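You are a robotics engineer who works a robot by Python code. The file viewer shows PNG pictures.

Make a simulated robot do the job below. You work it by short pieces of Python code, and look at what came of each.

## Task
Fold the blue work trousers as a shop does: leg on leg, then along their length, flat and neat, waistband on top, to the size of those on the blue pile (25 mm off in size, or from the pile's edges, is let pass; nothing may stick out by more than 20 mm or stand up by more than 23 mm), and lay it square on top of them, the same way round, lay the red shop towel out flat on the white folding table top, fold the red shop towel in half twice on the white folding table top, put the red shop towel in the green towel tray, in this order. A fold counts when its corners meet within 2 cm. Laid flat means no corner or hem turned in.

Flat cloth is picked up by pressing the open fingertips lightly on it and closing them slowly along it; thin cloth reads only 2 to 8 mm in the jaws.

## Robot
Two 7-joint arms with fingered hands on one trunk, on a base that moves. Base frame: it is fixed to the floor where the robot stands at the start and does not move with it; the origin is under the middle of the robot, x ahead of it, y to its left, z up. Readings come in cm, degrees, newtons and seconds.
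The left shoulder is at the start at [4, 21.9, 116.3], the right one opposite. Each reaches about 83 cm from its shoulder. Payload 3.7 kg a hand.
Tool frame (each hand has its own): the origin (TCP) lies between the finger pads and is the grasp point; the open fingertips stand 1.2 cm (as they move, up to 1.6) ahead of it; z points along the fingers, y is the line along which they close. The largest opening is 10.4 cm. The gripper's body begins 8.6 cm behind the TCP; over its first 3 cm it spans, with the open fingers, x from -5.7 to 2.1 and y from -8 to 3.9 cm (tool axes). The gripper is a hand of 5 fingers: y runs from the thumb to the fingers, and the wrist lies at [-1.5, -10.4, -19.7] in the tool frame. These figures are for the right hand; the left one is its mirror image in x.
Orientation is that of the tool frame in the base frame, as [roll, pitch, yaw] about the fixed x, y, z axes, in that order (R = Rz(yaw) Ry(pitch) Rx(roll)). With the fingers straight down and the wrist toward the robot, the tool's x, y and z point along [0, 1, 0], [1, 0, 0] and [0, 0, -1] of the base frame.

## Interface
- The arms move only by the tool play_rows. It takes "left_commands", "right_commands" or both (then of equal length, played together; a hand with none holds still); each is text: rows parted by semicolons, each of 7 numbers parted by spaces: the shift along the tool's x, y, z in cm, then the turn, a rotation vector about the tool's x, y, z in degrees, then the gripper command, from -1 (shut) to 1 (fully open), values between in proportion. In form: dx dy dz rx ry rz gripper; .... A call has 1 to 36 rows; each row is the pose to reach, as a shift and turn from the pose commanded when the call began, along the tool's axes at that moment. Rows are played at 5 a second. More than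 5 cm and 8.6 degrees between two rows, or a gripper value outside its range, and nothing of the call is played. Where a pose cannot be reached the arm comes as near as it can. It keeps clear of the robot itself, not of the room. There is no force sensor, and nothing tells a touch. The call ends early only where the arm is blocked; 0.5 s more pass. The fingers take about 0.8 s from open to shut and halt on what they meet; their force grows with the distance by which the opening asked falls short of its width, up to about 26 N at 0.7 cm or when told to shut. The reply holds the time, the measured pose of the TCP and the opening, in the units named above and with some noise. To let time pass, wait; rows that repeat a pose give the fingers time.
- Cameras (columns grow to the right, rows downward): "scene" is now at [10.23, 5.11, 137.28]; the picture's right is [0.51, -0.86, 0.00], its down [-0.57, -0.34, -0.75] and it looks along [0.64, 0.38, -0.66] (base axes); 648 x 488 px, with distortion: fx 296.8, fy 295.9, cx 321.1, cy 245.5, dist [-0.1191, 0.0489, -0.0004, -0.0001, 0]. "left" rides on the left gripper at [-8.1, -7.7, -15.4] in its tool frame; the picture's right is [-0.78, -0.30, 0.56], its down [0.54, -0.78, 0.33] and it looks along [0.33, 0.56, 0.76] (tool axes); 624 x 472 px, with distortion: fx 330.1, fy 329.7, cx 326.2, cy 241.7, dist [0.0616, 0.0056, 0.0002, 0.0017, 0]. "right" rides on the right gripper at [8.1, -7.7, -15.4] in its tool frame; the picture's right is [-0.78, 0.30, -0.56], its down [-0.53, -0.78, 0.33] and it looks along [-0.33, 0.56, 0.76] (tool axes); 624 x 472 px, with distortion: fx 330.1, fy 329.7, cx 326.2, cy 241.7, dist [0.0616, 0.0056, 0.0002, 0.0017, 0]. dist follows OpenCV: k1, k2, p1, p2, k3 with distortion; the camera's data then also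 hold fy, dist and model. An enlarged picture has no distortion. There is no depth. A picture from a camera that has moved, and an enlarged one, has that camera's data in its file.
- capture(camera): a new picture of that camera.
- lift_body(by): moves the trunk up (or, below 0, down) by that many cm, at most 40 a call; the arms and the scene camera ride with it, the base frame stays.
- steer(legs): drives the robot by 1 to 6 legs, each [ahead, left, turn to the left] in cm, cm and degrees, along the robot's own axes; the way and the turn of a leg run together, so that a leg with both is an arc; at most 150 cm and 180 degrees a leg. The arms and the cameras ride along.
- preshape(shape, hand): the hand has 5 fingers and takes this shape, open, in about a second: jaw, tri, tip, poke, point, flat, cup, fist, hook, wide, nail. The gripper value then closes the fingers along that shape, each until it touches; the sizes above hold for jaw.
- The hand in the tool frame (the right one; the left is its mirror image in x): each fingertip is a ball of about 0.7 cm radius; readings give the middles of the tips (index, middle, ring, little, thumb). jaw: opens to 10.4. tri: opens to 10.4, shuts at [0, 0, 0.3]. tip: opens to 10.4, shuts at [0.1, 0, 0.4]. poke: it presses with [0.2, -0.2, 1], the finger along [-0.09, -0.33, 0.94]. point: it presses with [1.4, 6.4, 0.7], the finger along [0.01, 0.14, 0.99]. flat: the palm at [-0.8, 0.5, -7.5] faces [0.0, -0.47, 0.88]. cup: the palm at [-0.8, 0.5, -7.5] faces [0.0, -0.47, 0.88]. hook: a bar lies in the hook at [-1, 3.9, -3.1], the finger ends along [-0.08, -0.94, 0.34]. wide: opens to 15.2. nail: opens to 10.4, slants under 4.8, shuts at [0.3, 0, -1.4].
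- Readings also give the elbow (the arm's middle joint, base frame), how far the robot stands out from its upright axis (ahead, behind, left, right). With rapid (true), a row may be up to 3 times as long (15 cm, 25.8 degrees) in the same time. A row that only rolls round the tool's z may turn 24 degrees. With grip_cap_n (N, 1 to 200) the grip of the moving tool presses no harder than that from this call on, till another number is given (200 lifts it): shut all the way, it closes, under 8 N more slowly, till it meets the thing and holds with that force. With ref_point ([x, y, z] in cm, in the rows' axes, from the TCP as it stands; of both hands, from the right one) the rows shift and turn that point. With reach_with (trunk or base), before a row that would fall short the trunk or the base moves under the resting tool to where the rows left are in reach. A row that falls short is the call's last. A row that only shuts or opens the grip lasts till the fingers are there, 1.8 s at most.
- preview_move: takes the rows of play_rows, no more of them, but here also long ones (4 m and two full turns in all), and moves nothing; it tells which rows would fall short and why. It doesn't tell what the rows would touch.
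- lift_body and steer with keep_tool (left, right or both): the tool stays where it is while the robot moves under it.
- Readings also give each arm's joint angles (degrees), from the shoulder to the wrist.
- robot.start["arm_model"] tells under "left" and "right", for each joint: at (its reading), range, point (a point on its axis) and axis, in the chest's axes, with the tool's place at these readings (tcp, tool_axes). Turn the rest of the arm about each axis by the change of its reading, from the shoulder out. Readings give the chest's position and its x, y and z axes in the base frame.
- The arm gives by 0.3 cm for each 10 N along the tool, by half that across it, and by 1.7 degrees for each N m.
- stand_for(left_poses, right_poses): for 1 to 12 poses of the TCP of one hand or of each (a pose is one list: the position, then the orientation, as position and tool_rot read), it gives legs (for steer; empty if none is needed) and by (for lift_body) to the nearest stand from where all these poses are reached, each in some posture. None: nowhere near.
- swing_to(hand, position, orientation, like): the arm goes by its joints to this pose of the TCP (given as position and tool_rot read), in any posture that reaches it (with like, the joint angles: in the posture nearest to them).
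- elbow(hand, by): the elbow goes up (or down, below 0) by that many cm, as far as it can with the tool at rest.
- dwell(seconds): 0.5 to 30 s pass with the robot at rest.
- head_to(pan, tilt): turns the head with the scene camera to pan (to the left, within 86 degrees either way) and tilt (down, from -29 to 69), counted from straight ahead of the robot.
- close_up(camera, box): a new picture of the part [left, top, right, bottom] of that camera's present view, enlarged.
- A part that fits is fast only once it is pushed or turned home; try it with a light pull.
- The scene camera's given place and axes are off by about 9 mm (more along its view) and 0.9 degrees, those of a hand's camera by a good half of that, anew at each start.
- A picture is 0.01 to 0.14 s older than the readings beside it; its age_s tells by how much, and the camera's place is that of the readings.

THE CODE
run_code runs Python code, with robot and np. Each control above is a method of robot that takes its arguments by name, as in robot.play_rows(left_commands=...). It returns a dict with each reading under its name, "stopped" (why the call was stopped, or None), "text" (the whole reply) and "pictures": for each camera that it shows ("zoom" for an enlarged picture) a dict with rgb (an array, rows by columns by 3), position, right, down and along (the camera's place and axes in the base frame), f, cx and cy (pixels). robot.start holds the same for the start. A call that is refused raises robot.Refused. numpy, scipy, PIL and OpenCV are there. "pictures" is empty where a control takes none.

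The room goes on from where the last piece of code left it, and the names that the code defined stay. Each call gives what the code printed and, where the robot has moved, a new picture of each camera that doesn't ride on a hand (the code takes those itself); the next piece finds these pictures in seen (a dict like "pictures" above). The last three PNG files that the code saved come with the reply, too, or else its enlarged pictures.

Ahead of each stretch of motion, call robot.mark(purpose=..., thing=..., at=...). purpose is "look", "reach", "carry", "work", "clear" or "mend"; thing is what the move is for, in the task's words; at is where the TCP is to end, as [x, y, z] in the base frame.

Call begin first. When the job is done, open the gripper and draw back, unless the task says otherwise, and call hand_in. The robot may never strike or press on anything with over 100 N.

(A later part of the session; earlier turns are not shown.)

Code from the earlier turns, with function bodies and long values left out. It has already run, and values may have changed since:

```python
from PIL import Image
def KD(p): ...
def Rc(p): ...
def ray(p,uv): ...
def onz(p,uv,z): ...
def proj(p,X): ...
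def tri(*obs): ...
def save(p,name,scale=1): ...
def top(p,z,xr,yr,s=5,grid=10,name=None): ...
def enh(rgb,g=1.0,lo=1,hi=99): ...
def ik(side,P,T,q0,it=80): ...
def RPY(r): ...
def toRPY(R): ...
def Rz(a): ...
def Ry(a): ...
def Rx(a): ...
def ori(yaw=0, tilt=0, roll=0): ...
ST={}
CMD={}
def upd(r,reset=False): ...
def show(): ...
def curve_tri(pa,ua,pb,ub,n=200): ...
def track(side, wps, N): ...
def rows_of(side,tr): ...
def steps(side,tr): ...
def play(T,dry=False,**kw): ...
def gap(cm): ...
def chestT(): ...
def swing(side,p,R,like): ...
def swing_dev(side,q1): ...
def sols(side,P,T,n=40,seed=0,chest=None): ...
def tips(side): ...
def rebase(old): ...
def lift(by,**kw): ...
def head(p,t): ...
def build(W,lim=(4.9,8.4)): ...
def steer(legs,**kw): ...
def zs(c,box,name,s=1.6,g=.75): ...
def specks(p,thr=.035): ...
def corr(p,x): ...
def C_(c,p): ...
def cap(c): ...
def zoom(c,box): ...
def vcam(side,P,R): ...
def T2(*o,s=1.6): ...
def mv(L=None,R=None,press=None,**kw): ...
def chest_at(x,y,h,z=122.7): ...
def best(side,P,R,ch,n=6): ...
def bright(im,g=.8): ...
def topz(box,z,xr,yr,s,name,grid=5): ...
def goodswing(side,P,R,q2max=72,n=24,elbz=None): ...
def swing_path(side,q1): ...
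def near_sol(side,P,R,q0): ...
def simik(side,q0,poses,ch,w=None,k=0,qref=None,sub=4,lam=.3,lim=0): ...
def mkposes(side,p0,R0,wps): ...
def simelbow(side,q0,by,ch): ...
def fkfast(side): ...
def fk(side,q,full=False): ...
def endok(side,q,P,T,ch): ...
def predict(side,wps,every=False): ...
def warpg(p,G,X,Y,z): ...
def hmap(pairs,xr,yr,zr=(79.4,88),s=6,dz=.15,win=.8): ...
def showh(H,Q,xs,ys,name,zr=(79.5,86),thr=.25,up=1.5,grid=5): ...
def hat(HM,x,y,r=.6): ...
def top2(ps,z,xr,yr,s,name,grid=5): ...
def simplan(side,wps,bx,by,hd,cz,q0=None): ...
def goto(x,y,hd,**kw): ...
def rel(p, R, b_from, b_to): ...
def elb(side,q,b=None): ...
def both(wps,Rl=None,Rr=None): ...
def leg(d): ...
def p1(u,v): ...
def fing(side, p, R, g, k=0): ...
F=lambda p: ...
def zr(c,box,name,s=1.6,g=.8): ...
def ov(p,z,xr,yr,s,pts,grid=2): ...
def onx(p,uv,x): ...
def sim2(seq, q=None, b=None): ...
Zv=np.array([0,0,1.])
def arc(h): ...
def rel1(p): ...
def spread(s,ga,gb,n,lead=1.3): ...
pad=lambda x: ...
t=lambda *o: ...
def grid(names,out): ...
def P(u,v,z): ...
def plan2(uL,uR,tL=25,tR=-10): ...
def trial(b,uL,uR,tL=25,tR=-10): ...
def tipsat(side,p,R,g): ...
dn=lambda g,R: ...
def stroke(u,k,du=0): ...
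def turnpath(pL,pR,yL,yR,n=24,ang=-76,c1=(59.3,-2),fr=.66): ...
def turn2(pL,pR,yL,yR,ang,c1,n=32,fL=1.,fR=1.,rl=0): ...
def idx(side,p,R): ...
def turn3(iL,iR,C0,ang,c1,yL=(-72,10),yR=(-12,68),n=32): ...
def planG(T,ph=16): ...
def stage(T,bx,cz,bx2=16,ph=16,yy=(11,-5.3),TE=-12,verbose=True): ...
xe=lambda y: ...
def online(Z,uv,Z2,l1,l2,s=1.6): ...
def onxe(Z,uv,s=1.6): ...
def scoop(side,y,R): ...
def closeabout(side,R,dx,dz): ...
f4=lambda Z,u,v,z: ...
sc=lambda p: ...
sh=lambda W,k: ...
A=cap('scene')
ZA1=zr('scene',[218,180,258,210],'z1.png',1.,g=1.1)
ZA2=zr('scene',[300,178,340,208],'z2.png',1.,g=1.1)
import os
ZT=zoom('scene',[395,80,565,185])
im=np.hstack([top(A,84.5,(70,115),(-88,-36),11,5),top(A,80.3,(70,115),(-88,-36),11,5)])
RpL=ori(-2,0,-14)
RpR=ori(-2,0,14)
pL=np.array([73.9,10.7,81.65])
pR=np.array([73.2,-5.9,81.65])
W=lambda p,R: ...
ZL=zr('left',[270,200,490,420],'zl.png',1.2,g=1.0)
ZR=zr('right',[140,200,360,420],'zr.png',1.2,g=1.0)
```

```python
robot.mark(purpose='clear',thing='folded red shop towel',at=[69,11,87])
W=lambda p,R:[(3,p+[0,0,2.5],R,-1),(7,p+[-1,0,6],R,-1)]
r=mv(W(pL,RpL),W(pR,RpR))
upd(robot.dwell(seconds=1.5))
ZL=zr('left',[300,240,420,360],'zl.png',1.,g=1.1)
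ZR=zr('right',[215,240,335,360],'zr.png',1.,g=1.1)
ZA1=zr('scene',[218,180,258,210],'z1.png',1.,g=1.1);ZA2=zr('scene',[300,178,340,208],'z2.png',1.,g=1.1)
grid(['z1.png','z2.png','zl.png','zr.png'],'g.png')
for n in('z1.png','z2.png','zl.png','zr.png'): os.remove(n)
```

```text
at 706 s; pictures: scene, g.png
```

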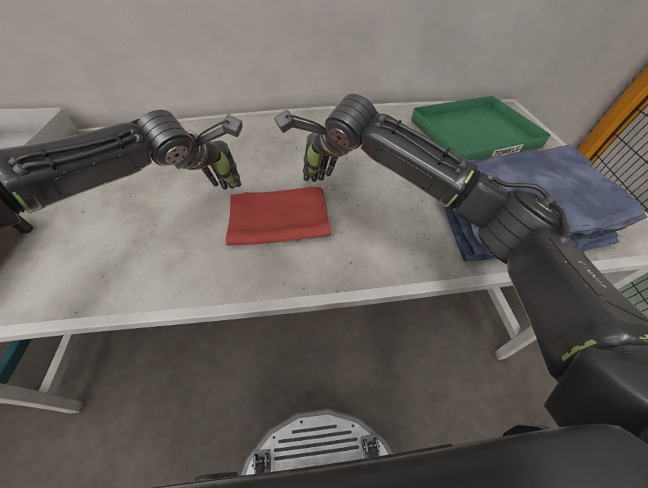

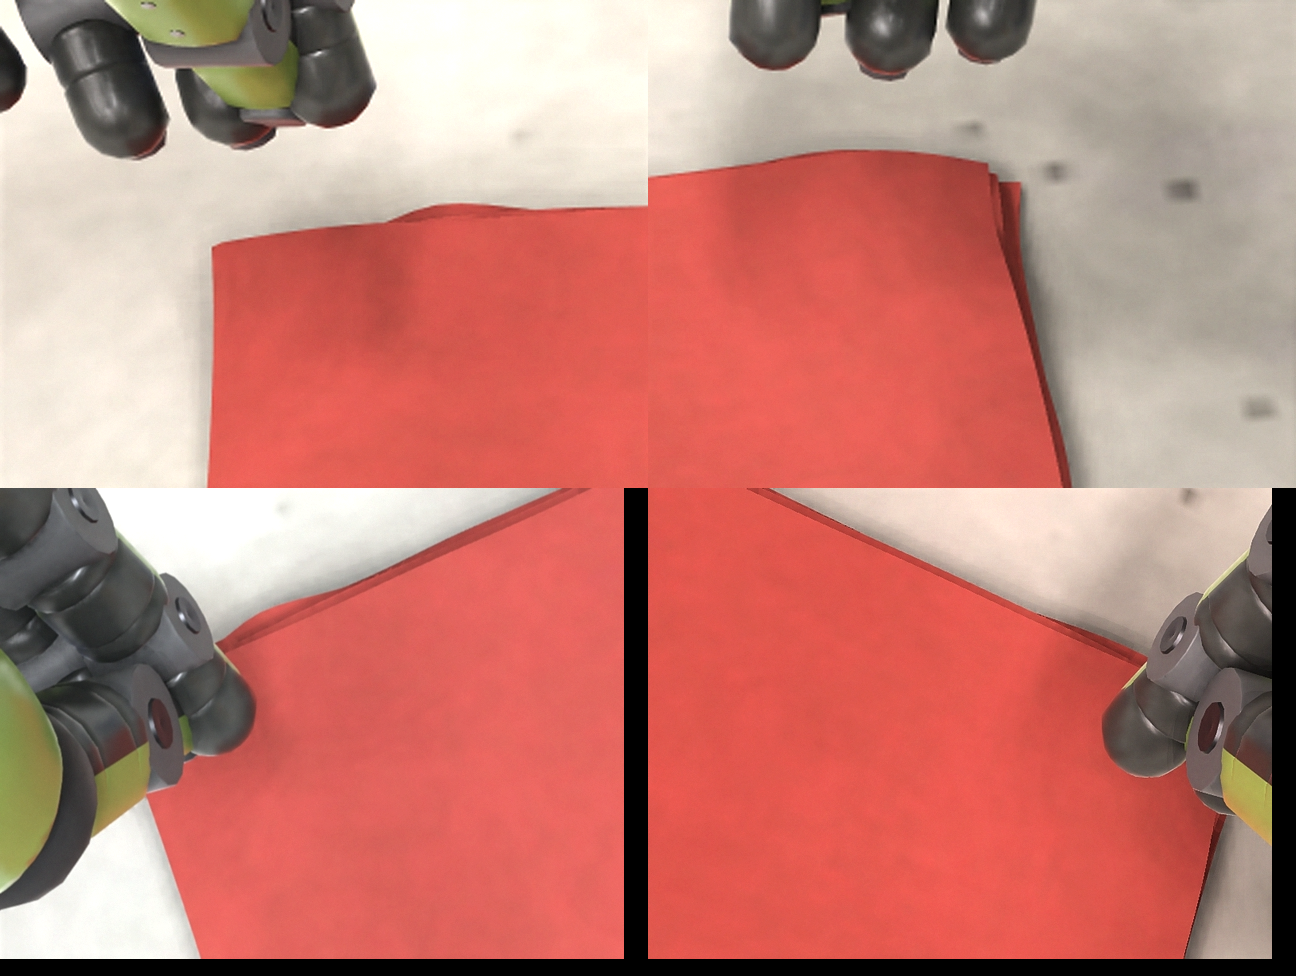

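```python
for z in(81,81.3,81.6): print(onz(ZA1,(212,247),z).round(1))
A=cap('scene');ZA=zr('scene',[205,160,355,260],'za.png',g=1.1)
im=top(ZA,80.9,(54,82),(-14,18),24,2,'t.png')
# arm plan
ph=20;gy=(8.2,-4.2)
TC=np.array([95.1,-62.2,0]);tu=Rz(10.4)@np.array([1.,0,0]);tv=Rz(10.4)@np.array([0,1.,0])
def tray(u,v,z): return TC+u*tu+v*tv+Zv*z
def carryplan(bt,cz=110.5,cz2=113):
    b0=np.array((*ST['robot x, y, heading'],ST['chest position'][2]));b1=np.array([-5,2,-2,cz]);b2=np.array([*bt,cz2])
    for side,y,s in(('left',gy[0],-1),('right',gy[1],1)):
        e=xe(y);R=ori(-2,52,s*ph)
        q0=np.array(ST[side+'_joint angles'],float)
        W2=[(5,[54,y-s*2,82],ori(-2,0,s*14),None),(9,[52,y-s*2,87],ori(-2,10,s*16),None),(20,[e-2.5,y,86],R,None),(25,[e-1.5,y,80.4],R,None),(30,[e+1,y,83],R,None),(45,[56,y,104],ori(-2,25,s*ph),None)]
        e2,m2,q2,Q2=simplan(side,W2,*b1,q0)
        W3=[(12,tray(6,-s*6.2,101),ori(10.4,30,s*ph),None),(16,tray(7,-s*6.2,94.5),ori(10.4,30,s*ph),None),(28,tray(-5.5,-s*6.2,83),ori(10.4,12,s*ph),None),(34,tray(-5,-s*6.2,94),ori(10.4,12,s*ph),None)]
        e3,m3,q3,Q3=simplan(side,W3,*b2,Q2[-1])
        print(' ',side,[round(e,1) for e in(e2,e3)],[(int(m.min()),int(m.argmin())) for m in(m2,m3)],'q2max',Q2[:,1].max().round(),Q2[-1].round().astype(int),elb(side,Q2[-1],b1),'| far',Q3[15].round().astype(int),elb(side,Q3[15],b2),'end',elb(side,Q3[27],b2))
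for bt in((24,-62,2),(24,-66,8),(24,-58,0)):
    for cz2 in(110.5,116):
        print(bt,cz2);carryplan(bt,cz2=cz2)
```

```text
[76.5 13.3 81. ]
[76.1 13.3 81.3]
[75.8 13.2 81.6]
(24, -62, 2) 110.5
  left [0.0, 0.0] [(17, 3), (38, 1)] q2max 49.0 [102  42 -96 106  43 -50  87] [ 24.9  42.6 115.8] | far [ 87  15 -97  58  26 -35  93] [ 58.3 -32.7 109. ] end [ 56.6 -28.6 105.7]
  right [0.0, 0.0] [(19, 3), (37, 1)] q2max 39.0 [ 75  29 -60 102  33 -69  68] [ 25.7 -35.4 104.2] | far [ 75  14 -62  42  67 -25  13] [ 59.6 -89.1 103.3] end [ 55.  -97.3  97.9]
(24, -62, 2) 116
  left [0.0, 0.0] [(17, 3), (36, 1)] q2max 49.0 [102  42 -96 106  43 -50  87] [ 24.9  42.6 115.8] | far [ 81  14 -97  54  17 -32  99] [ 58.2 -33.6 111.2] end [ 56.2 -29.6 107.7]
  right [0.0, 0.0] [(19, 3), (34, 3)] q2max 39.0 [ 75  29 -60 102  33 -69  68] [ 25.7 -35.4 104.2] | far [ 71  12 -64  37  75 -19   4] [ 59.2 -88.  106.8] end [ 54.4 -96.3 101.4]
(24, -66, 8) 110.5
  left [0.0, 0.0] [(17, 3), (32, 1)] q2max 49.0 [102  42 -96 106  43 -50  87] [ 24.9  42.6 115.8] | far [ 87   9 -98  50  33 -28  85] [ 56.  -36.4 108.8] end [ 53.7 -31.  105.6]
  right [0.0, 0.0] [(19, 3), (42, 3)] q2max 39.0 [ 75  29 -60 102  33 -69  68] [ 25.7 -35.4 104.2] | far [ 73  21 -63  52  51 -27  33] [ 61.5 -93.1 102.6] end [  57.3 -100.1   97.5]
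(24, -66, 8) 116
  left [0.0, 0.0] [(17, 3), (30, 1)] q2max 49.0 [102  42 -96 106  43 -50  87] [ 24.9  42.6 115.8] | far [ 81   8 -97  45  23 -24  92] [ 55.9 -37.4 111. ] end [ 53.4 -32.1 107.7]
  right [0.0, 0.0] [(19, 3), (42, 3)] q2max 39.0 [ 75  29 -60 102  33 -69  68] [ 25.7 -35.4 104.2] | far [ 70  20 -66  48  51 -20  33] [ 61.1 -92.4 106.2] end [ 56.6 -99.1 100.8]
(24, -58, 0) 110.5
  left [0.0, 0.0] [(17, 3), (36, 1)] q2max 49.0 [102  42 -96 106  43 -50  87] [ 24.9  42.6 115.8] | far [ 88  13 -98  57  25 -39  96] [ 59.6 -31.2 109.1] end [ 58.3 -27.4 105.6]
  right [0.0, 0.0] [(19, 3), (37, 1)] q2max 39.0 [ 75  29 -60 102  33 -69  68] [ 25.7 -35.4 104.2] | far [ 75  14 -58  39  76 -27   0] [ 58.6 -86.3 103.4] end [ 53.5 -95.1  98.3]
(24, -58, 0) 116
  left [0.0, 0.0] [(17, 3), (34, 1)] q2max 49.0 [102  42 -96 106  43 -50  87] [ 24.9  42.6 115.8] | far [ 82  11 -98  54  17 -36 102] [ 59.4 -32.1 111.3] end [ 57.8 -28.4 107.6]
  right [0.0, 0.0] [(19, 3), (30, 3)] q2max 39.0 [ 75  29 -60 102  33 -69  68] [ 25.7 -35.4 104.2] | far [ 71  12 -58  33  85 -22 -13] [ 58.3 -84.9 106.7] end [ 53.1 -94.1 102. ]
at 708 s; pictures: za.png, t.png
```

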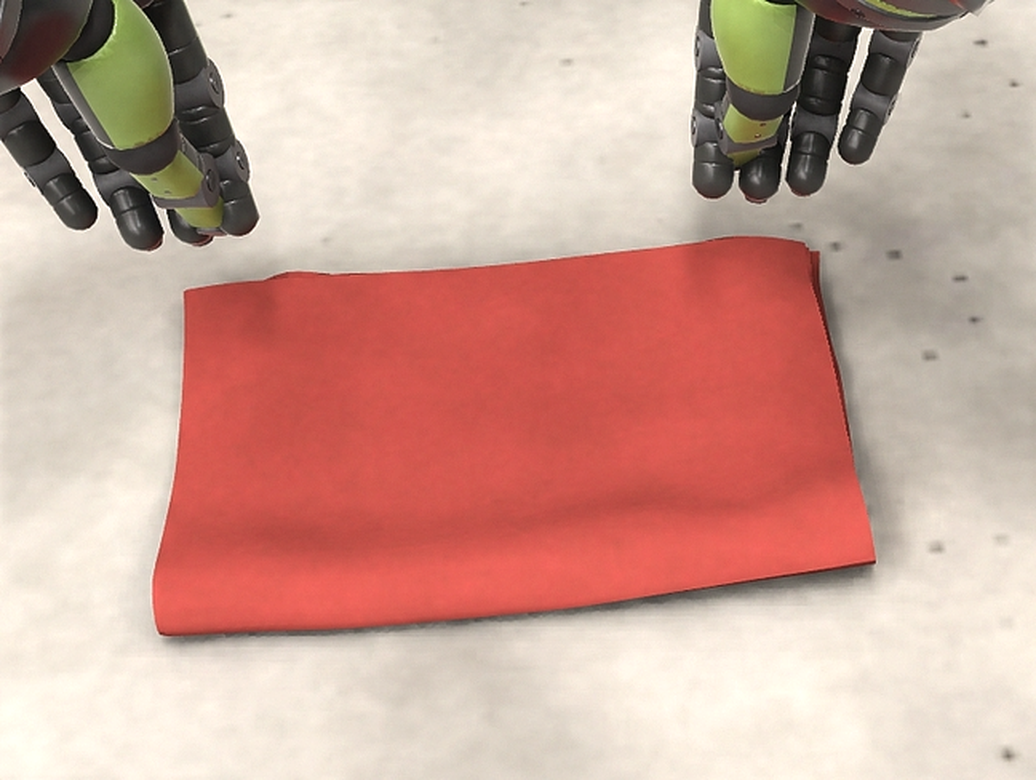

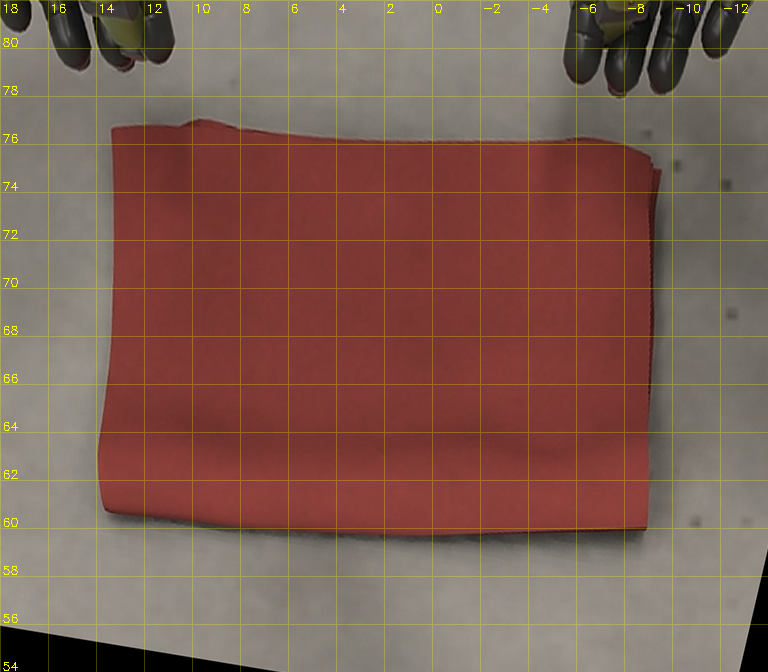

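```python
pL=np.array([66.6,9.8,81.6]);pR=np.array([66.3,-5.0,81.6]);RpL=ori(-2,0,-17);RpR=ori(-2,0,17)
robot.mark(purpose='reach',thing='folded red shop towel',at=list(pL))
W=lambda p,R:[(4,p+[.6,0,3.0],R,-1),(6,p+[0,0,1.0],R,-1),(8,p,R,-1)]
r=mv(W(pL,RpL),W(pR,RpR),press=True)
print(tips('left').round(2)[1:3],tips('right').round(2)[1:3],ST['left_position'],ST['right_position'])
robot.mark(purpose='carry',thing='folded red shop towel, to the table edge for a flat grip',at=[49,10,81.6])
r=steer([[-14.3,0,0]])
show()
A=cap('scene');ZA=zr('scene',[205,170,365,290],'za.png',g=1.1)
im=top(ZA,80.9,(38,66),(-14,18),24,2,'t.png')
```

```text
[[66.62 10.88 80.98]
 [66.48 12.45 80.99]] [[66.07 -5.78 81.26]
 [65.91 -7.54 81.1 ]] [66.48, 9.79, 81.72] [66.2, -4.91, 81.78]
left [52.47, 10.13, 81.9] [179.9, 17.0, 87.7] gap 0.0 q [86.4, 38.7, -103.6, 96.4, 52.2, -45.9, 81.5] elb [26.57, 41.47, 108.38] cmd [52.59 10.14 81.78]
right [52.15, -4.7, 81.78] [-179.8, -16.8, 88.1] gap 0.01 q [58.9, 27.9, -64.6, 93.3, 39.1, -67.5, 64.8] elb [23.13, -33.87, 95.97] cmd [52.25 -4.79 81.6 ]
t 711.8 base [-4.32, 2.36, -2.1] chest [-4.34, 2.26, 110.33] stopped None
at 712 s; pictures: scene, za.png, t.png
```

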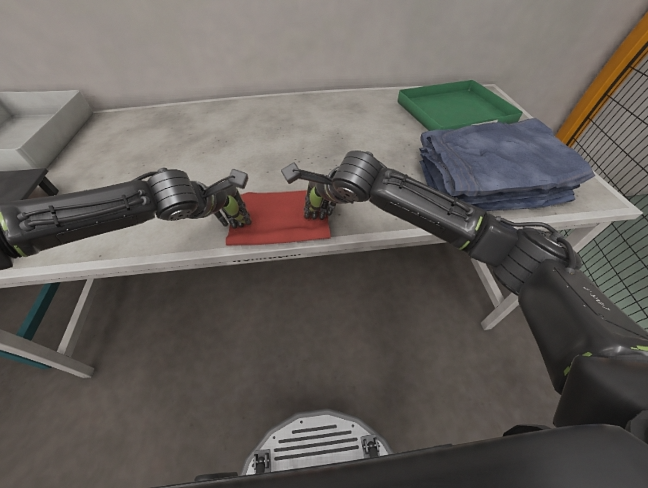

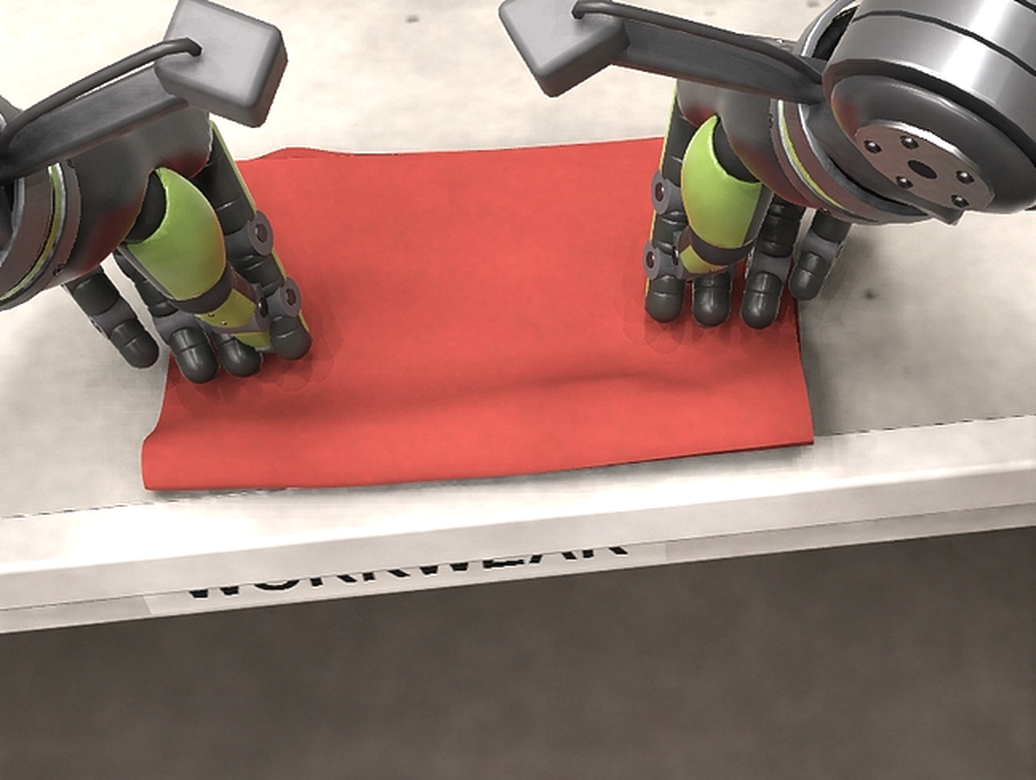

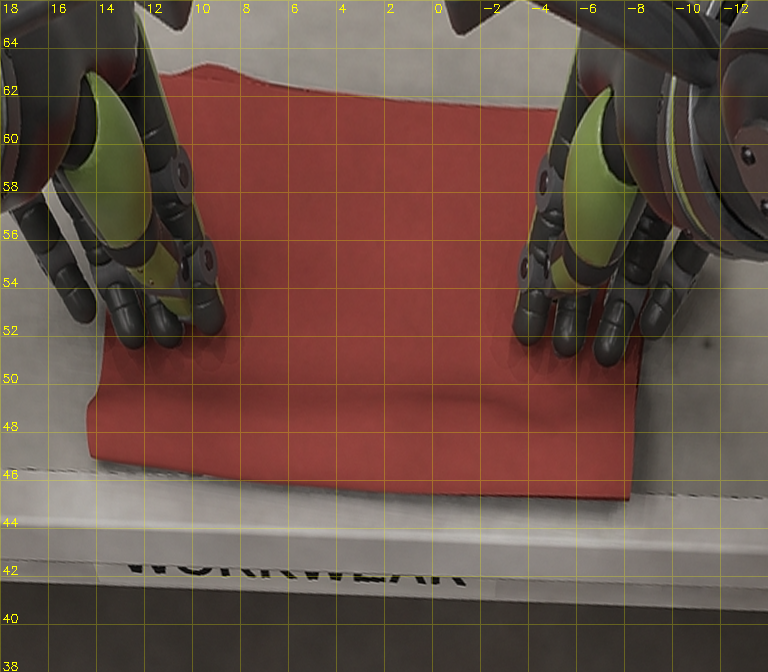

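```python
T=52;ph=20;gy=(9.1,-3.3)
RGL=ori(-2,T,-ph);RGR=ori(-2,T,ph)
cl,Rl=CMD['left'];cr,Rr=CMD['right'];cl=cl.copy();cl[2]=81.62
G=5.4
def W(c,R0_,dx,y,R,s):
    e=xe(y);c2=c+[dx,0,0]
    return [(6,c2,R0_,-1),(7,c2,R0_,-1),(10,c2+[0,0,4.2],ori(-2,6,s*18),gap(1.5)),(15,[e+1.0,y,87.6],ori(-2,34,s*ph),gap(G)),(20,[e-2.0,y,86.0],R,gap(G))]
WL=W(cl,Rl,-3.8,gy[0],RGL,-1);WR=W(cr,Rr,-3.5,gy[1],RGR,1)
sim2([('arm',WL,WR)])
r=mv(WL[:2],WR[:2],press=True)
robot.mark(purpose='reach',thing='spine of the folded red shop towel',at=[46,gy[0],82.5])
r=mv(sh(WL[2:],7),sh(WR[2:],7))
show();print(tips('left').round(1),tips('right').round(1))
A=cap('scene');PL=cap('left');PR=cap('right')
ZA=zr('scene',[205,170,365,290],'za.png',g=1.1)
ZL=zr('left',[290,250,530,430],'zl.png',g=1.0)
ZR=zr('right',[130,250,370,430],'zr.png',g=1.0)
```

```text
left 0.0 16 [  58   49 -105  126  -47  -72  119] q2max 50.0 elb [20.2 45.8 98.3]
right 0.0 18 [ 30  38 -73 124 -48 -60  97] q2max 38.0 elb [ 12.1 -38.4  87.9]
left [42.8, 8.93, 86.16] [126.3, 12.1, 71.8] gap 5.17 q [58.8, 48.6, -104.3, 126.0, -46.7, -71.3, 119.0] elb [19.93, 45.5, 98.33] cmd [42.83  9.1  86.  ]
right [42.22, -3.19, 86.17] [126.7, -11.8, 104.1] gap 1.68 q [30.4, 37.8, -71.5, 123.6, -46.5, -59.2, 95.6] elb [11.74, -38.61, 88.08] cmd [42.38 -3.3  86.  ]
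t 718.8 base [-4.33, 2.36, -2.1] chest [-4.53, 2.27, 110.33] stopped None
[[44.9  8.1 88.7]
 [45.5  9.7 88.3]
 [45.7 11.3 88.3]
 [45.4 13.3 88.8]
 [40.9  8.9 83.3]] [[41.6 -2.8 86.4]
 [42.2 -4.4 86.6]
 [45.  -5.8 88.2]
 [44.7 -7.7 88.9]
 [42.2 -3.6 87.5]]
at 721 s; pictures: scene, za.png, zl.png, zr.png
```

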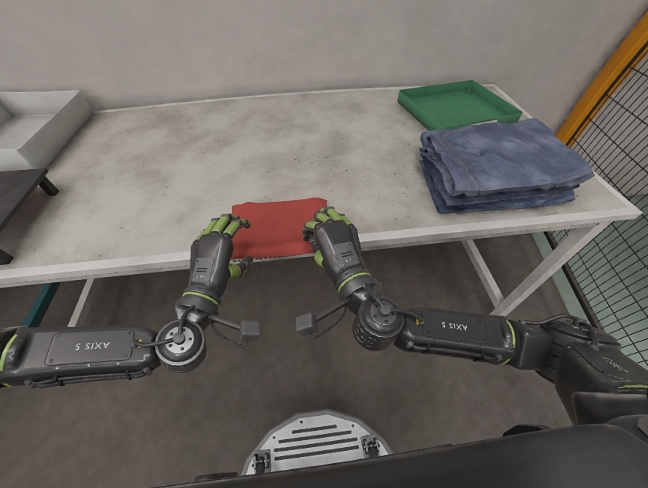

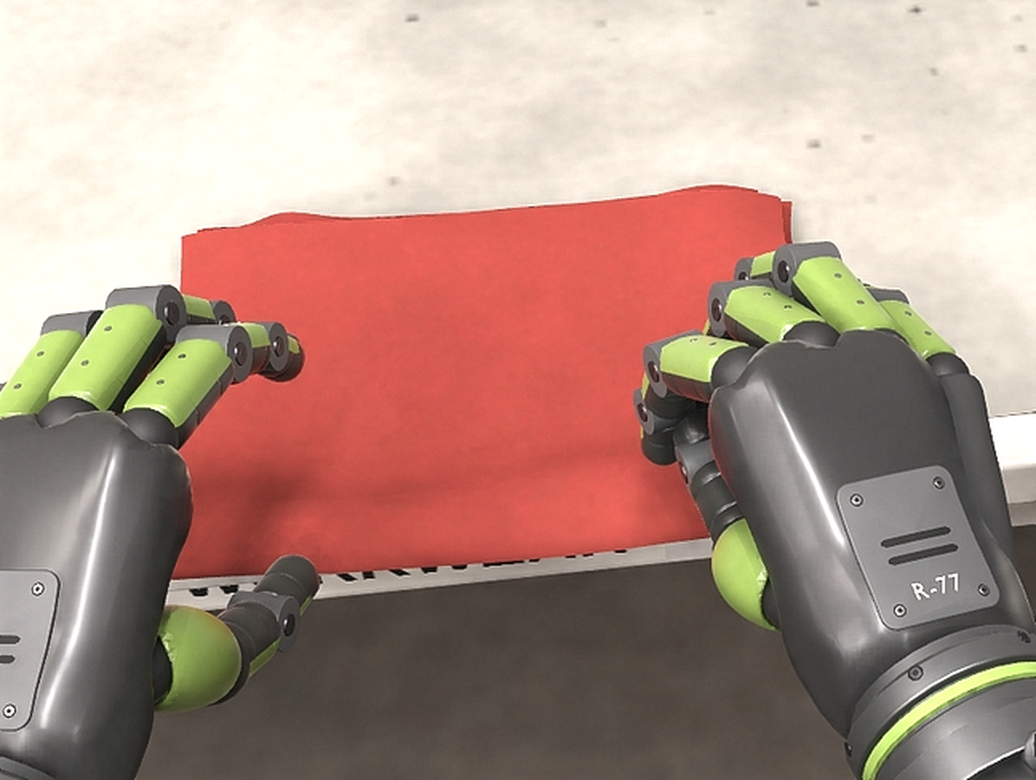

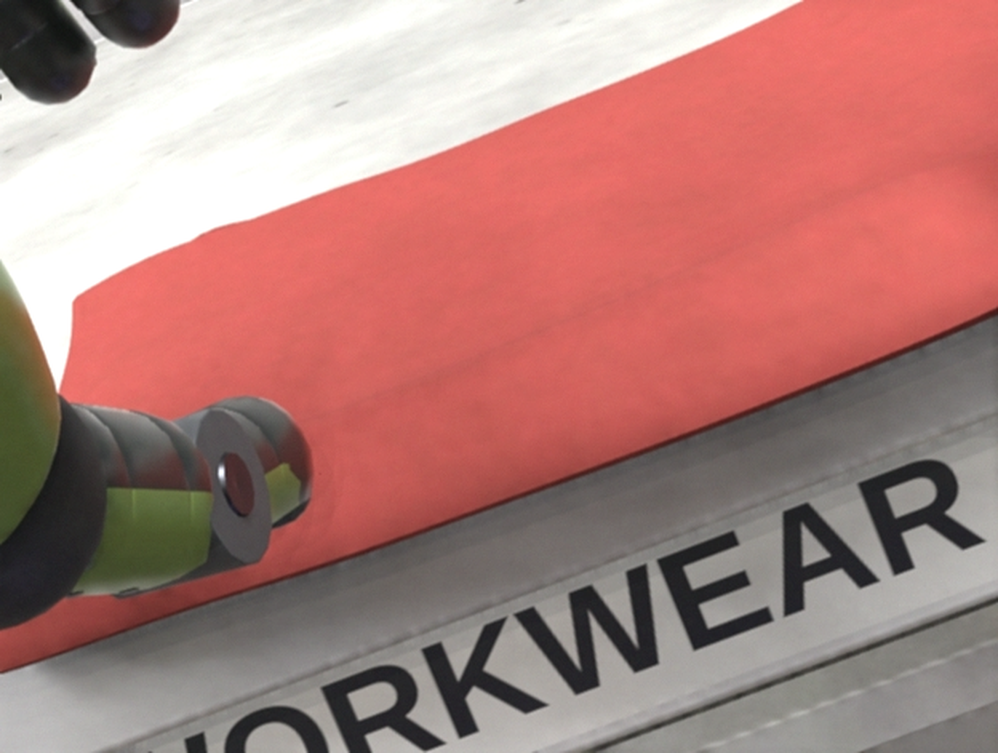

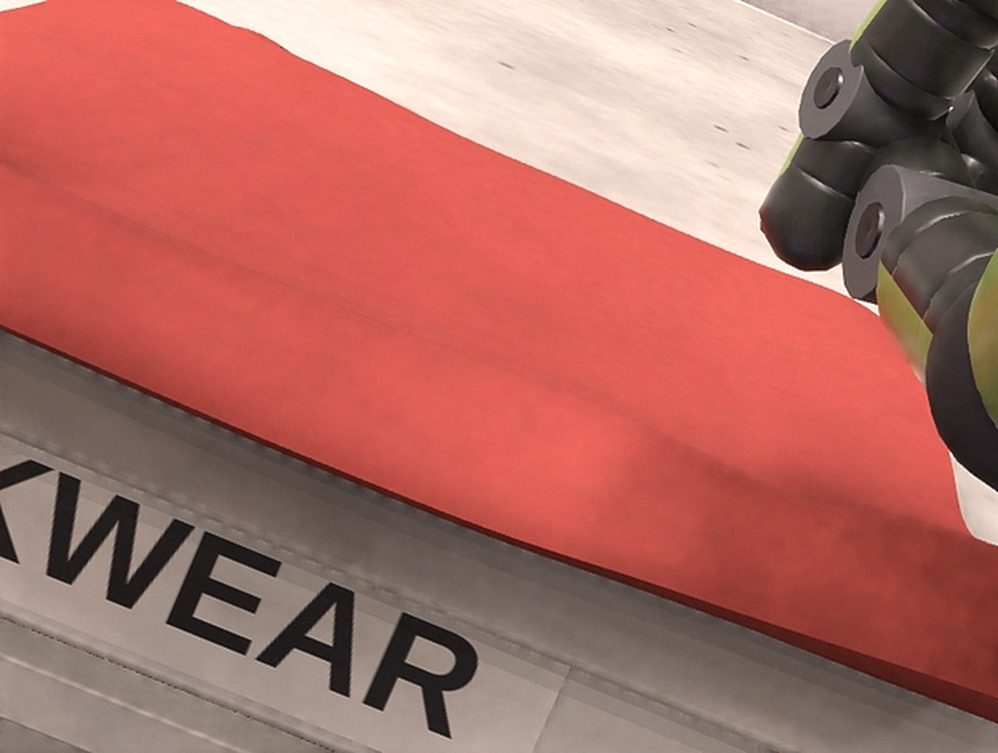

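```python
print(ST['right_fingertips'])
robot.mark(purpose='mend',thing='right hand, caught thumb',at=list(CMD['right'][0]))
c,Rr=CMD['right']
r=mv(None,[(1,c,Rr,1),(4,c,Rr,1)])
print(ST['right_finger_gap'],ST['right_fingertips'])
ZR=zr('right',[260,150,500,400],'zr.png',1.3,g=1.0)
```

```text
[[0.59, -0.14, -0.46], [-1.11, 0.36, -0.64], [-2.71, 3.37, 0.09], [-4.33, 3.78, -1.14], [-0.14, 1.04, -0.88]]
10.03 [[0.57, 5.76, 0.27], [-1.11, 5.84, 0.21], [-2.78, 6.0, 0.03], [-4.21, 5.34, -1.86], [-0.03, -5.85, 0.2]]
at 722 s; pictures: scene, zr.png
```

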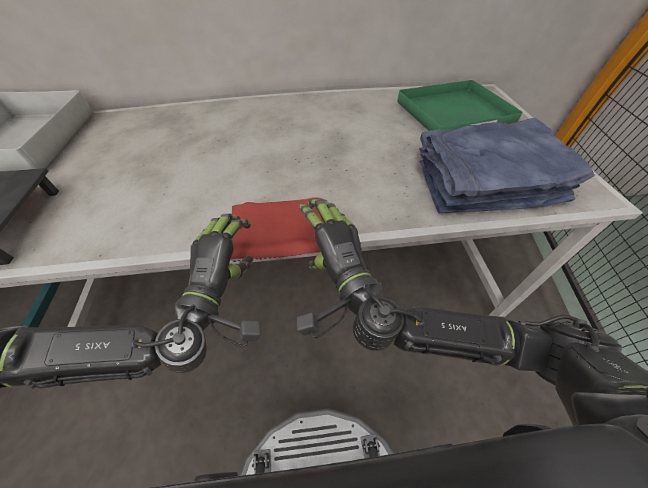

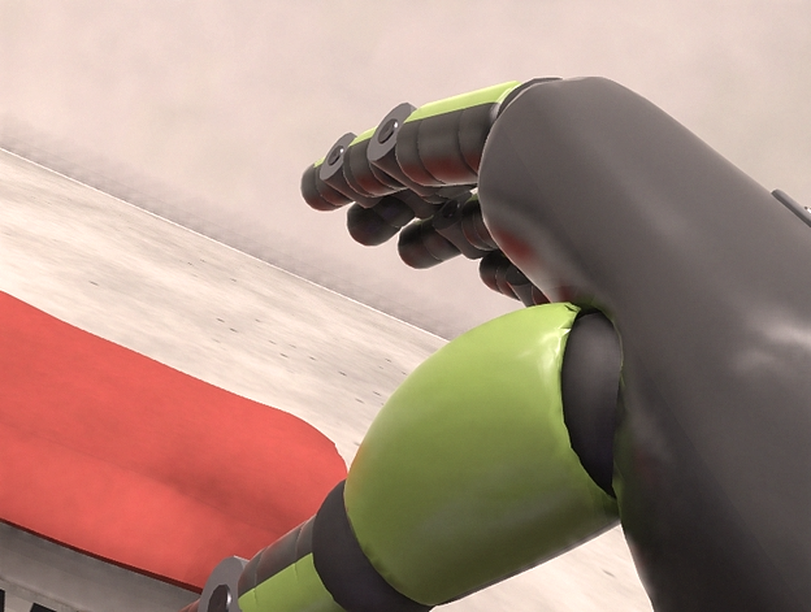

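```python
print([online(ZL,p,ZA,(175,578),(710,538)) for p in((100,642),(300,577),(700,432))])
def scoop2(y,R):
    e=xe(y);o=R@np.array([0,G/2+.78,-.25])
    return [(4,np.array([e-4.2,y,80.8])+o,R,gap(G)),(6,np.array([e-3.8,y,78.1])+o,R,None),(9,np.array([e-1.15,y,77.9])+o,R,None),(13,np.array([e-1.1,y,80.4])+o,R,None),(16,np.array([e-.4,y,80.95])+o,R,None)]
WL=scoop2(gy[0],RGL);WR=scoop2(gy[1],RGR)
robot.mark(purpose='reach',thing='spine of the folded red shop towel',at=list(WL[-1][1]))
sim2([('arm',WL,WR)])
r=mv(WL,WR)
show();print(tips('left').round(1),tips('right').round(1))
ZL=zr('left',[280,230,480,430],'zl.png',1.4,g=1.0)
ZR=zr('right',[150,230,350,430],'zr.png',1.4,g=1.0)
ZA=zr('scene',[205,170,365,290],'za.png',g=1.1)
```

```text
[array([43.49, 12.18, 80.15]), array([43.4 ,  9.14, 79.97]), array([42.97,  3.15, 79.94])]
left 0.0 18 [  59   46 -104  117  -48  -67  124] q2max 48.0 elb [21.3 44.6 98. ]
right 0.0 21 [ 31  36 -71 115 -49 -54 102] q2max 38.0 elb [ 12.8 -37.6  87.7]
left [46.42, 9.27, 83.82] [126.5, 12.0, 71.9] gap 5.21 q [58.7, 46.2, -103.4, 116.6, -47.6, -66.1, 124.3] elb [20.82, 44.53, 98.05] cmd [46.39  9.12 83.84]
right [45.84, -3.55, 83.7] [126.3, -12.3, 103.8] gap 5.37 q [31.4, 36.0, -70.6, 114.3, -49.4, -53.6, 102.2] elb [12.48, -37.42, 88.08] cmd [45.93 -3.45 83.84]
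t 725.7 base [-4.33, 2.36, -2.1] chest [-4.55, 2.3, 110.37] stopped None
[[48.5  8.5 86.4]
 [49.1 10.  86. ]
 [49.3 11.7 85.9]
 [49.1 13.7 86.5]
 [44.5  9.2 80.9]] [[48.  -3.  86.3]
 [48.4 -4.7 85.9]
 [48.6 -6.2 85.8]
 [48.1 -8.  86.3]
 [43.9 -3.3 80.7]]
at 726 s; pictures: scene, zl.png, zr.png, za.png
```

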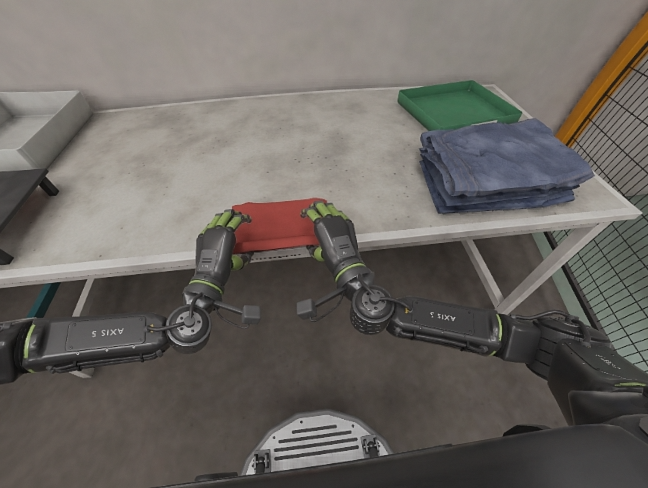

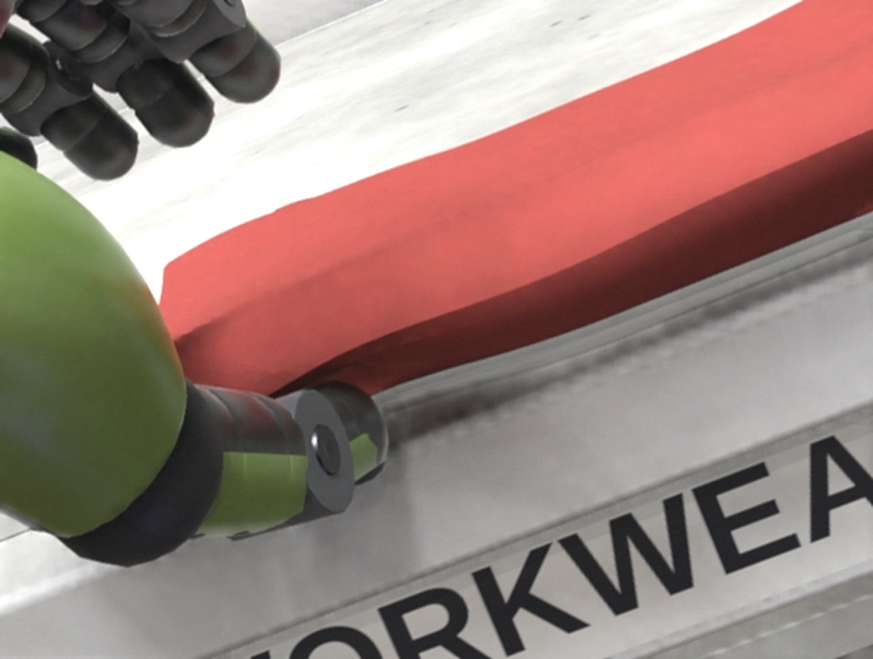

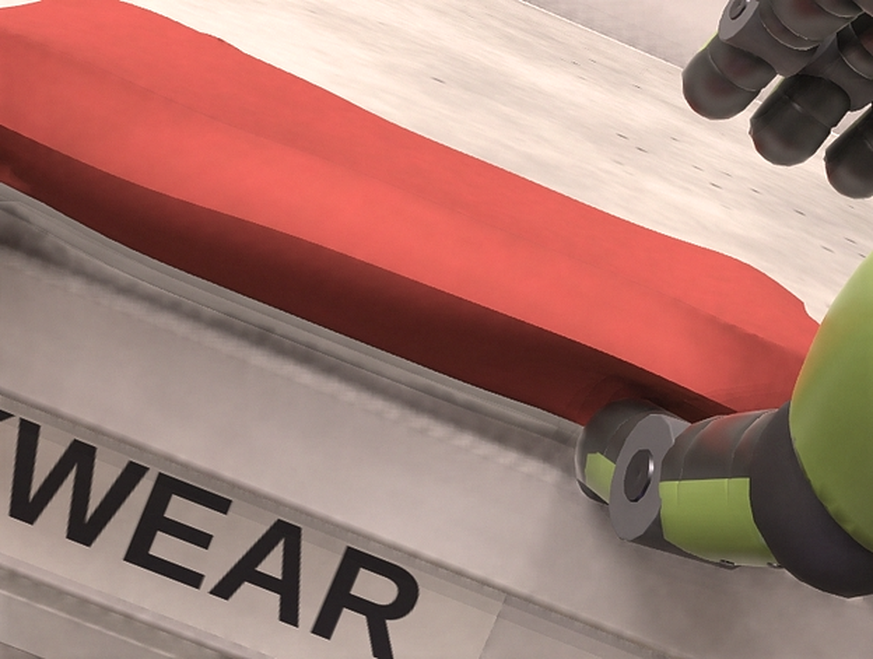

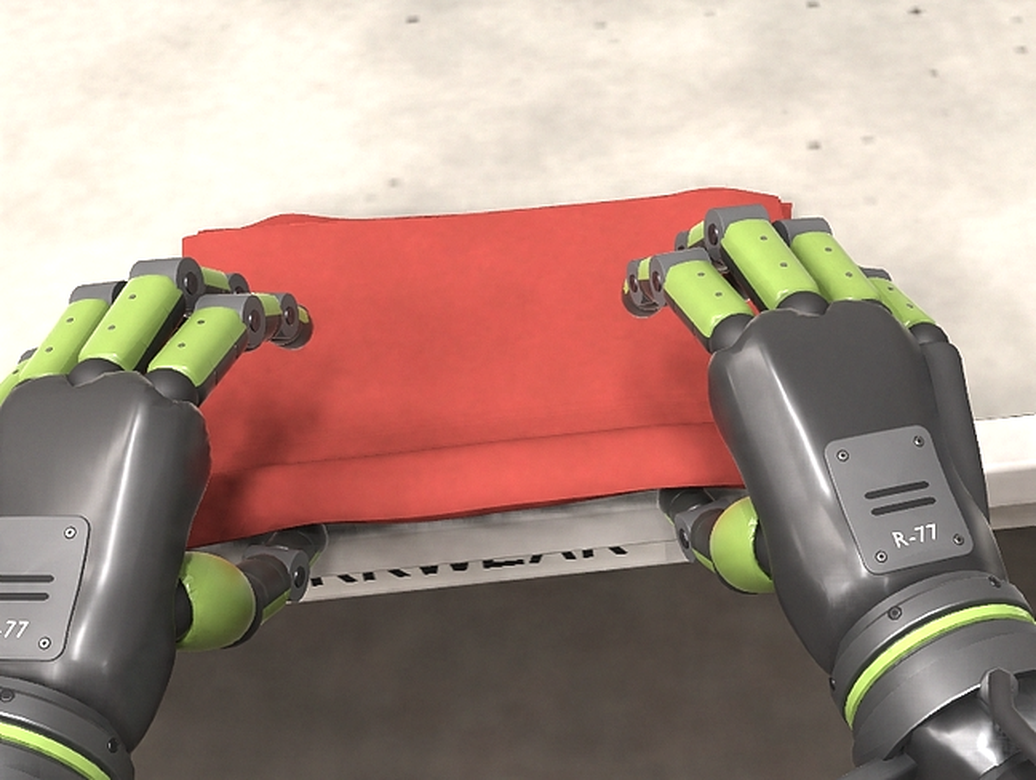

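```python
def closeabout2(side,R,dx,dz,g1=1.8):
    c=CMD[side][0].copy();yv=R[:,1];W=[]
    for k in range(1,10):
        g=G-(G-g1)*k/9;a=min(1,k/5)
        W.append((k,c+[dx*a,0,dz*a]-yv*(G-g)/2,R,gap(g)))
    return W
r=mv(closeabout2('left',RGL,1.3,.1),closeabout2('right',RGR,1.3,.25))
print(tips('left').round(1),tips('right').round(1),ST['left_finger_gap'],ST['right_finger_gap'])
ZL=zr('left',[280,230,440,390],'zl.png',1.2,g=1.0)
ZR=zr('right',[190,230,350,390],'zr.png',1.2,g=1.0)
ZA=zr('scene',[205,170,365,290],'za.png',g=1.1)
```

```text
[[47.4  8.3 84.1]
 [48.   9.8 83.9]
 [48.1 11.5 83.5]
 [47.6 13.4 84. ]
 [44.3  8.8 80.1]] [[47.3 -2.7 84. ]
 [47.6 -4.2 83.6]
 [47.8 -5.9 83.6]
 [47.2 -7.8 84. ]
 [45.2 -3.1 81.3]] 3.69 1.77
at 730 s; pictures: scene, zl.png, zr.png, za.png
```

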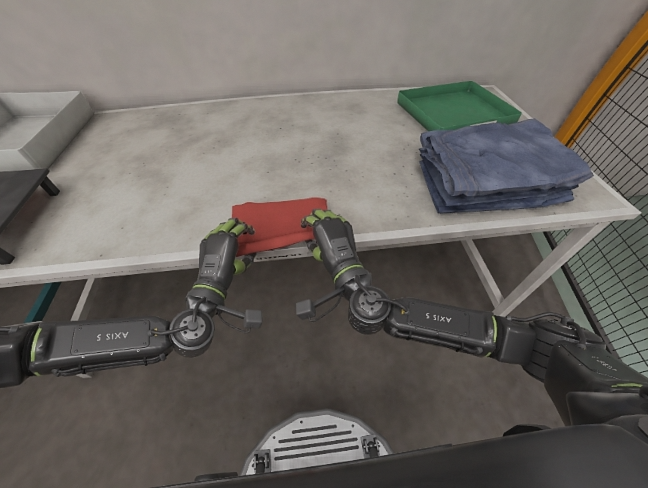

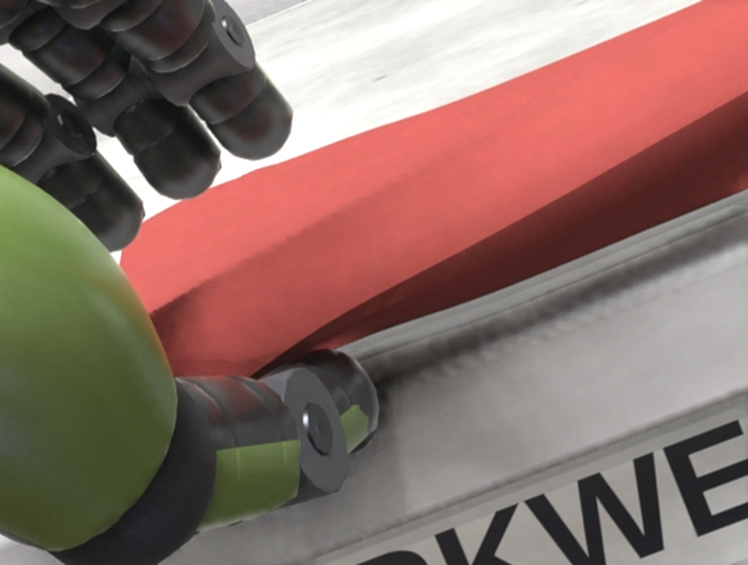

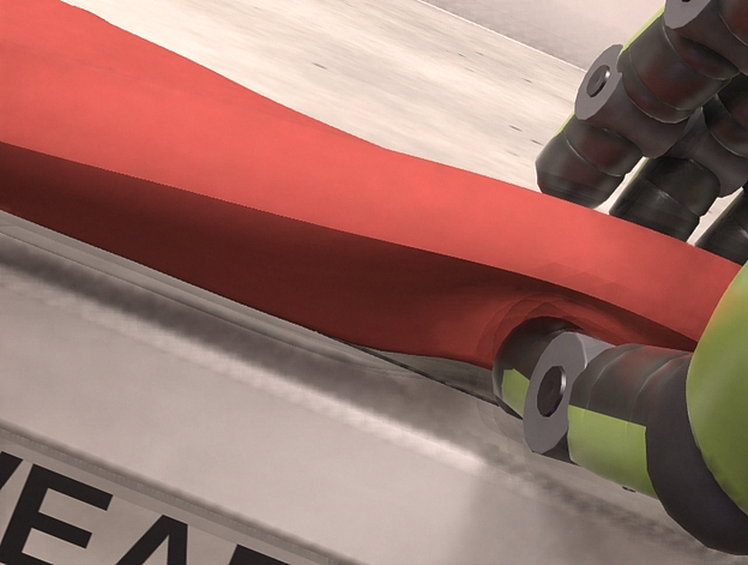

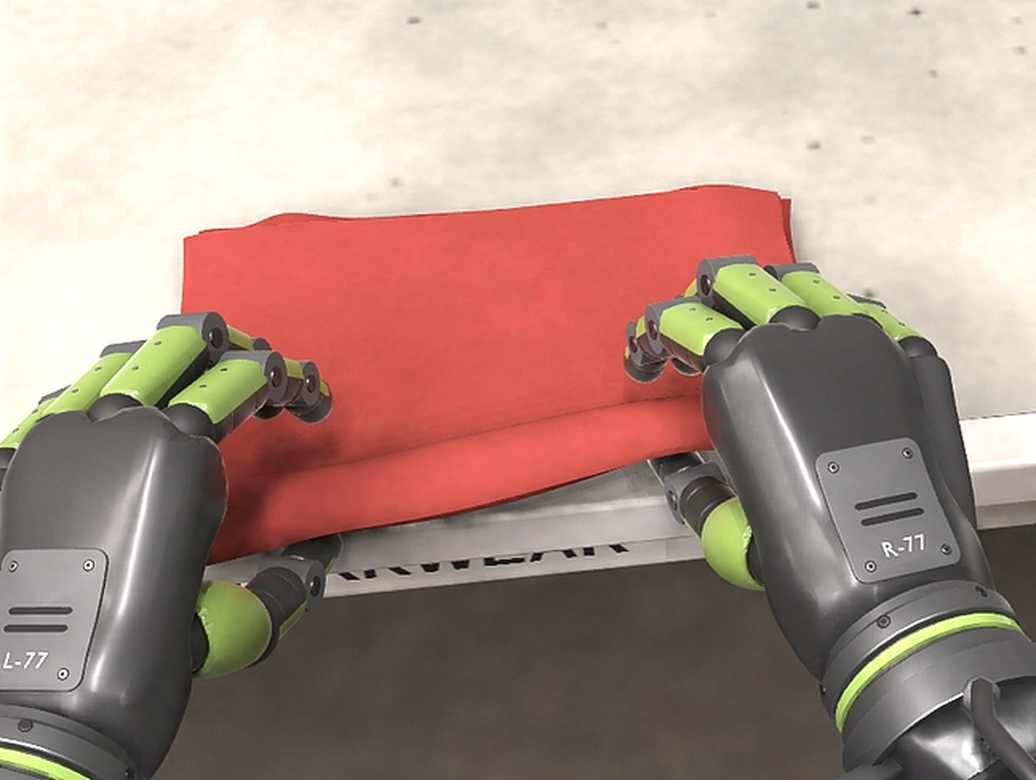

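```python
print(ST['left_position'],CMD['left'][0])
c=np.array(ST['left_position'],float);c[1]=9.0;yv=RGL[:,1]
c1=c+[-.15,0,1.3]
WL=[(1,c+[-.1,0,.4],RGL,gap(3.9)),(3,c1,RGL,gap(3.9))]+[(3+k,c1+[1.35*min(1,k/4),0,0]-yv*(2.1*k/5)/2,RGL,gap(3.9-2.1*k/5)) for k in range(1,6)]
r=mv(WL,None)
print(tips('left').round(1),ST['left_finger_gap'],ST['left_position'],ST['right_position'])
ZL=zr('left',[280,230,440,390],'zl.png',1.2,g=1.0)
ZA=zr('scene',[205,170,365,290],'za.png',g=1.1)
```

```text
[45.82, 9.01, 82.4] [46.58  9.16 82.52]
[[47.7  8.2 84.8]
 [48.2  9.9 84.6]
 [48.2 11.5 84.1]
 [47.9 13.5 84.7]
 [44.5  8.7 80.5]] 3.83 [46.21, 9.01, 83.15] [46.1, -3.33, 82.85]
at 734 s; pictures: scene, zl.png, za.png
```

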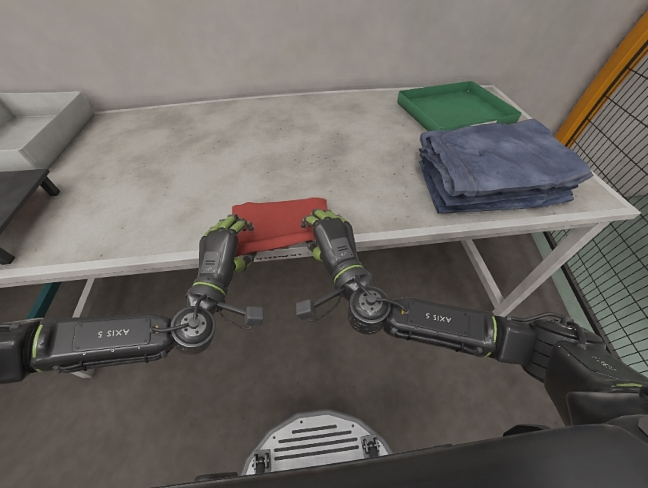

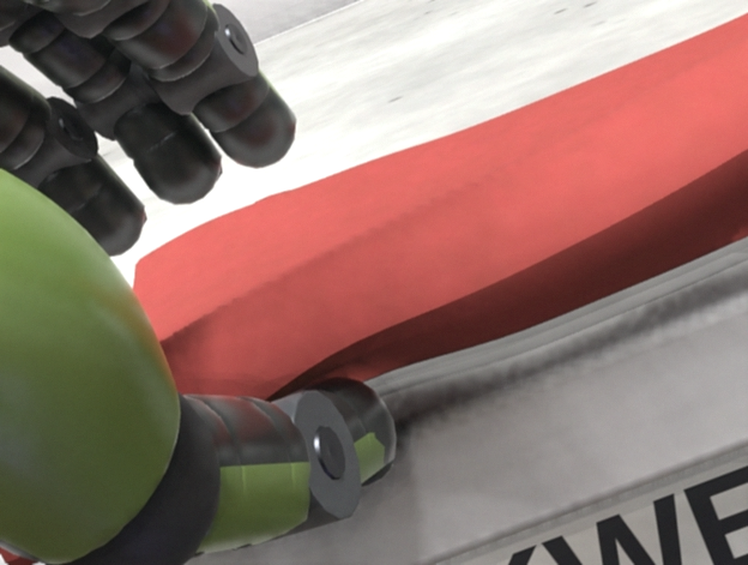

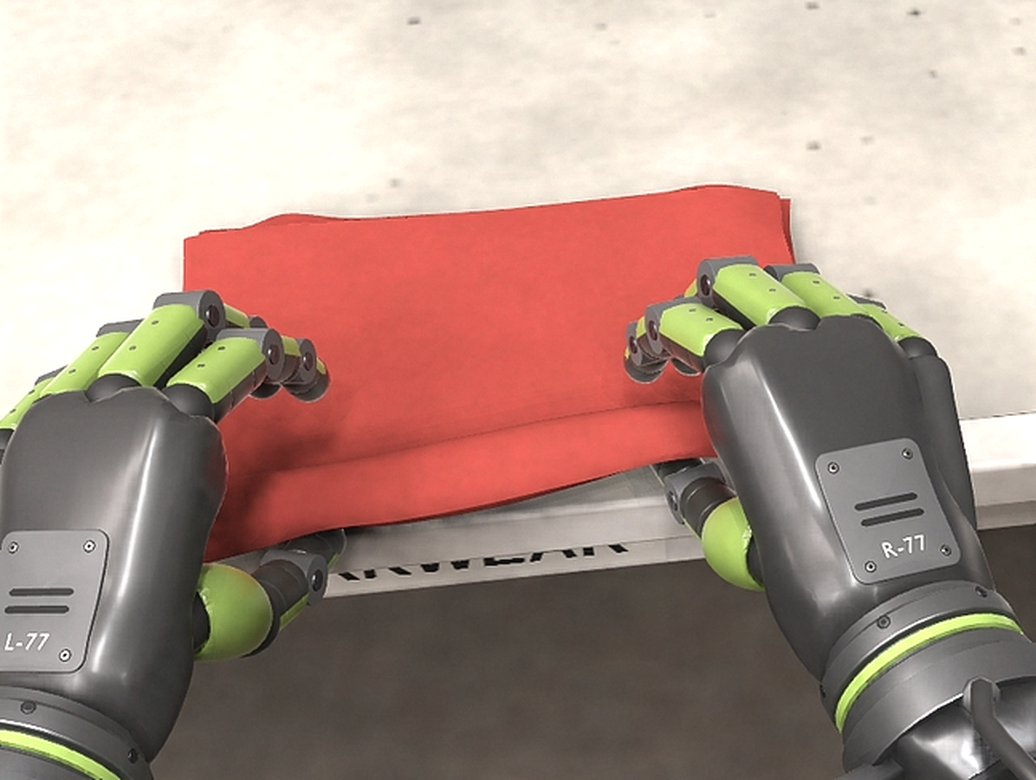

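```python
c=np.array(ST['left_position'],float);c[1]=9.05
c1=c+[-.15,0,1.1];c2=c1+[1.45,0,0]
WL=[(1,c+[-.2,0,.4],RGL,gap(4.0)),(3,c1,RGL,gap(4.0)),(4,c1,RGL,gap(4.0)),(8,c2,RGL,gap(4.0)),(9,c2,RGL,gap(3.3)),(11,c2+[-.3,0,-.25],RGL,gap(1.8)),(13,c2+[-.55,0,-.6],RGL,gap(1.8))]
r=mv(WL,None)
print(tips('left').round(1),ST['left_finger_gap'],ST['left_position'],ST['right_position'])
ZL=zr('left',[280,230,440,390],'zl.png',1.2,g=1.0)
ZA=zr('scene',[205,170,365,290],'za.png',g=1.1)
```

```text
[[48.3  8.3 85.4]
 [48.9 10.  85.4]
 [49.  11.5 84.9]
 [48.7 13.5 85.4]
 [44.5  8.8 80.3]] 4.69 [46.86, 9.08, 83.77] [46.09, -3.33, 82.88]
at 745 s; pictures: scene, zl.png, za.png
```

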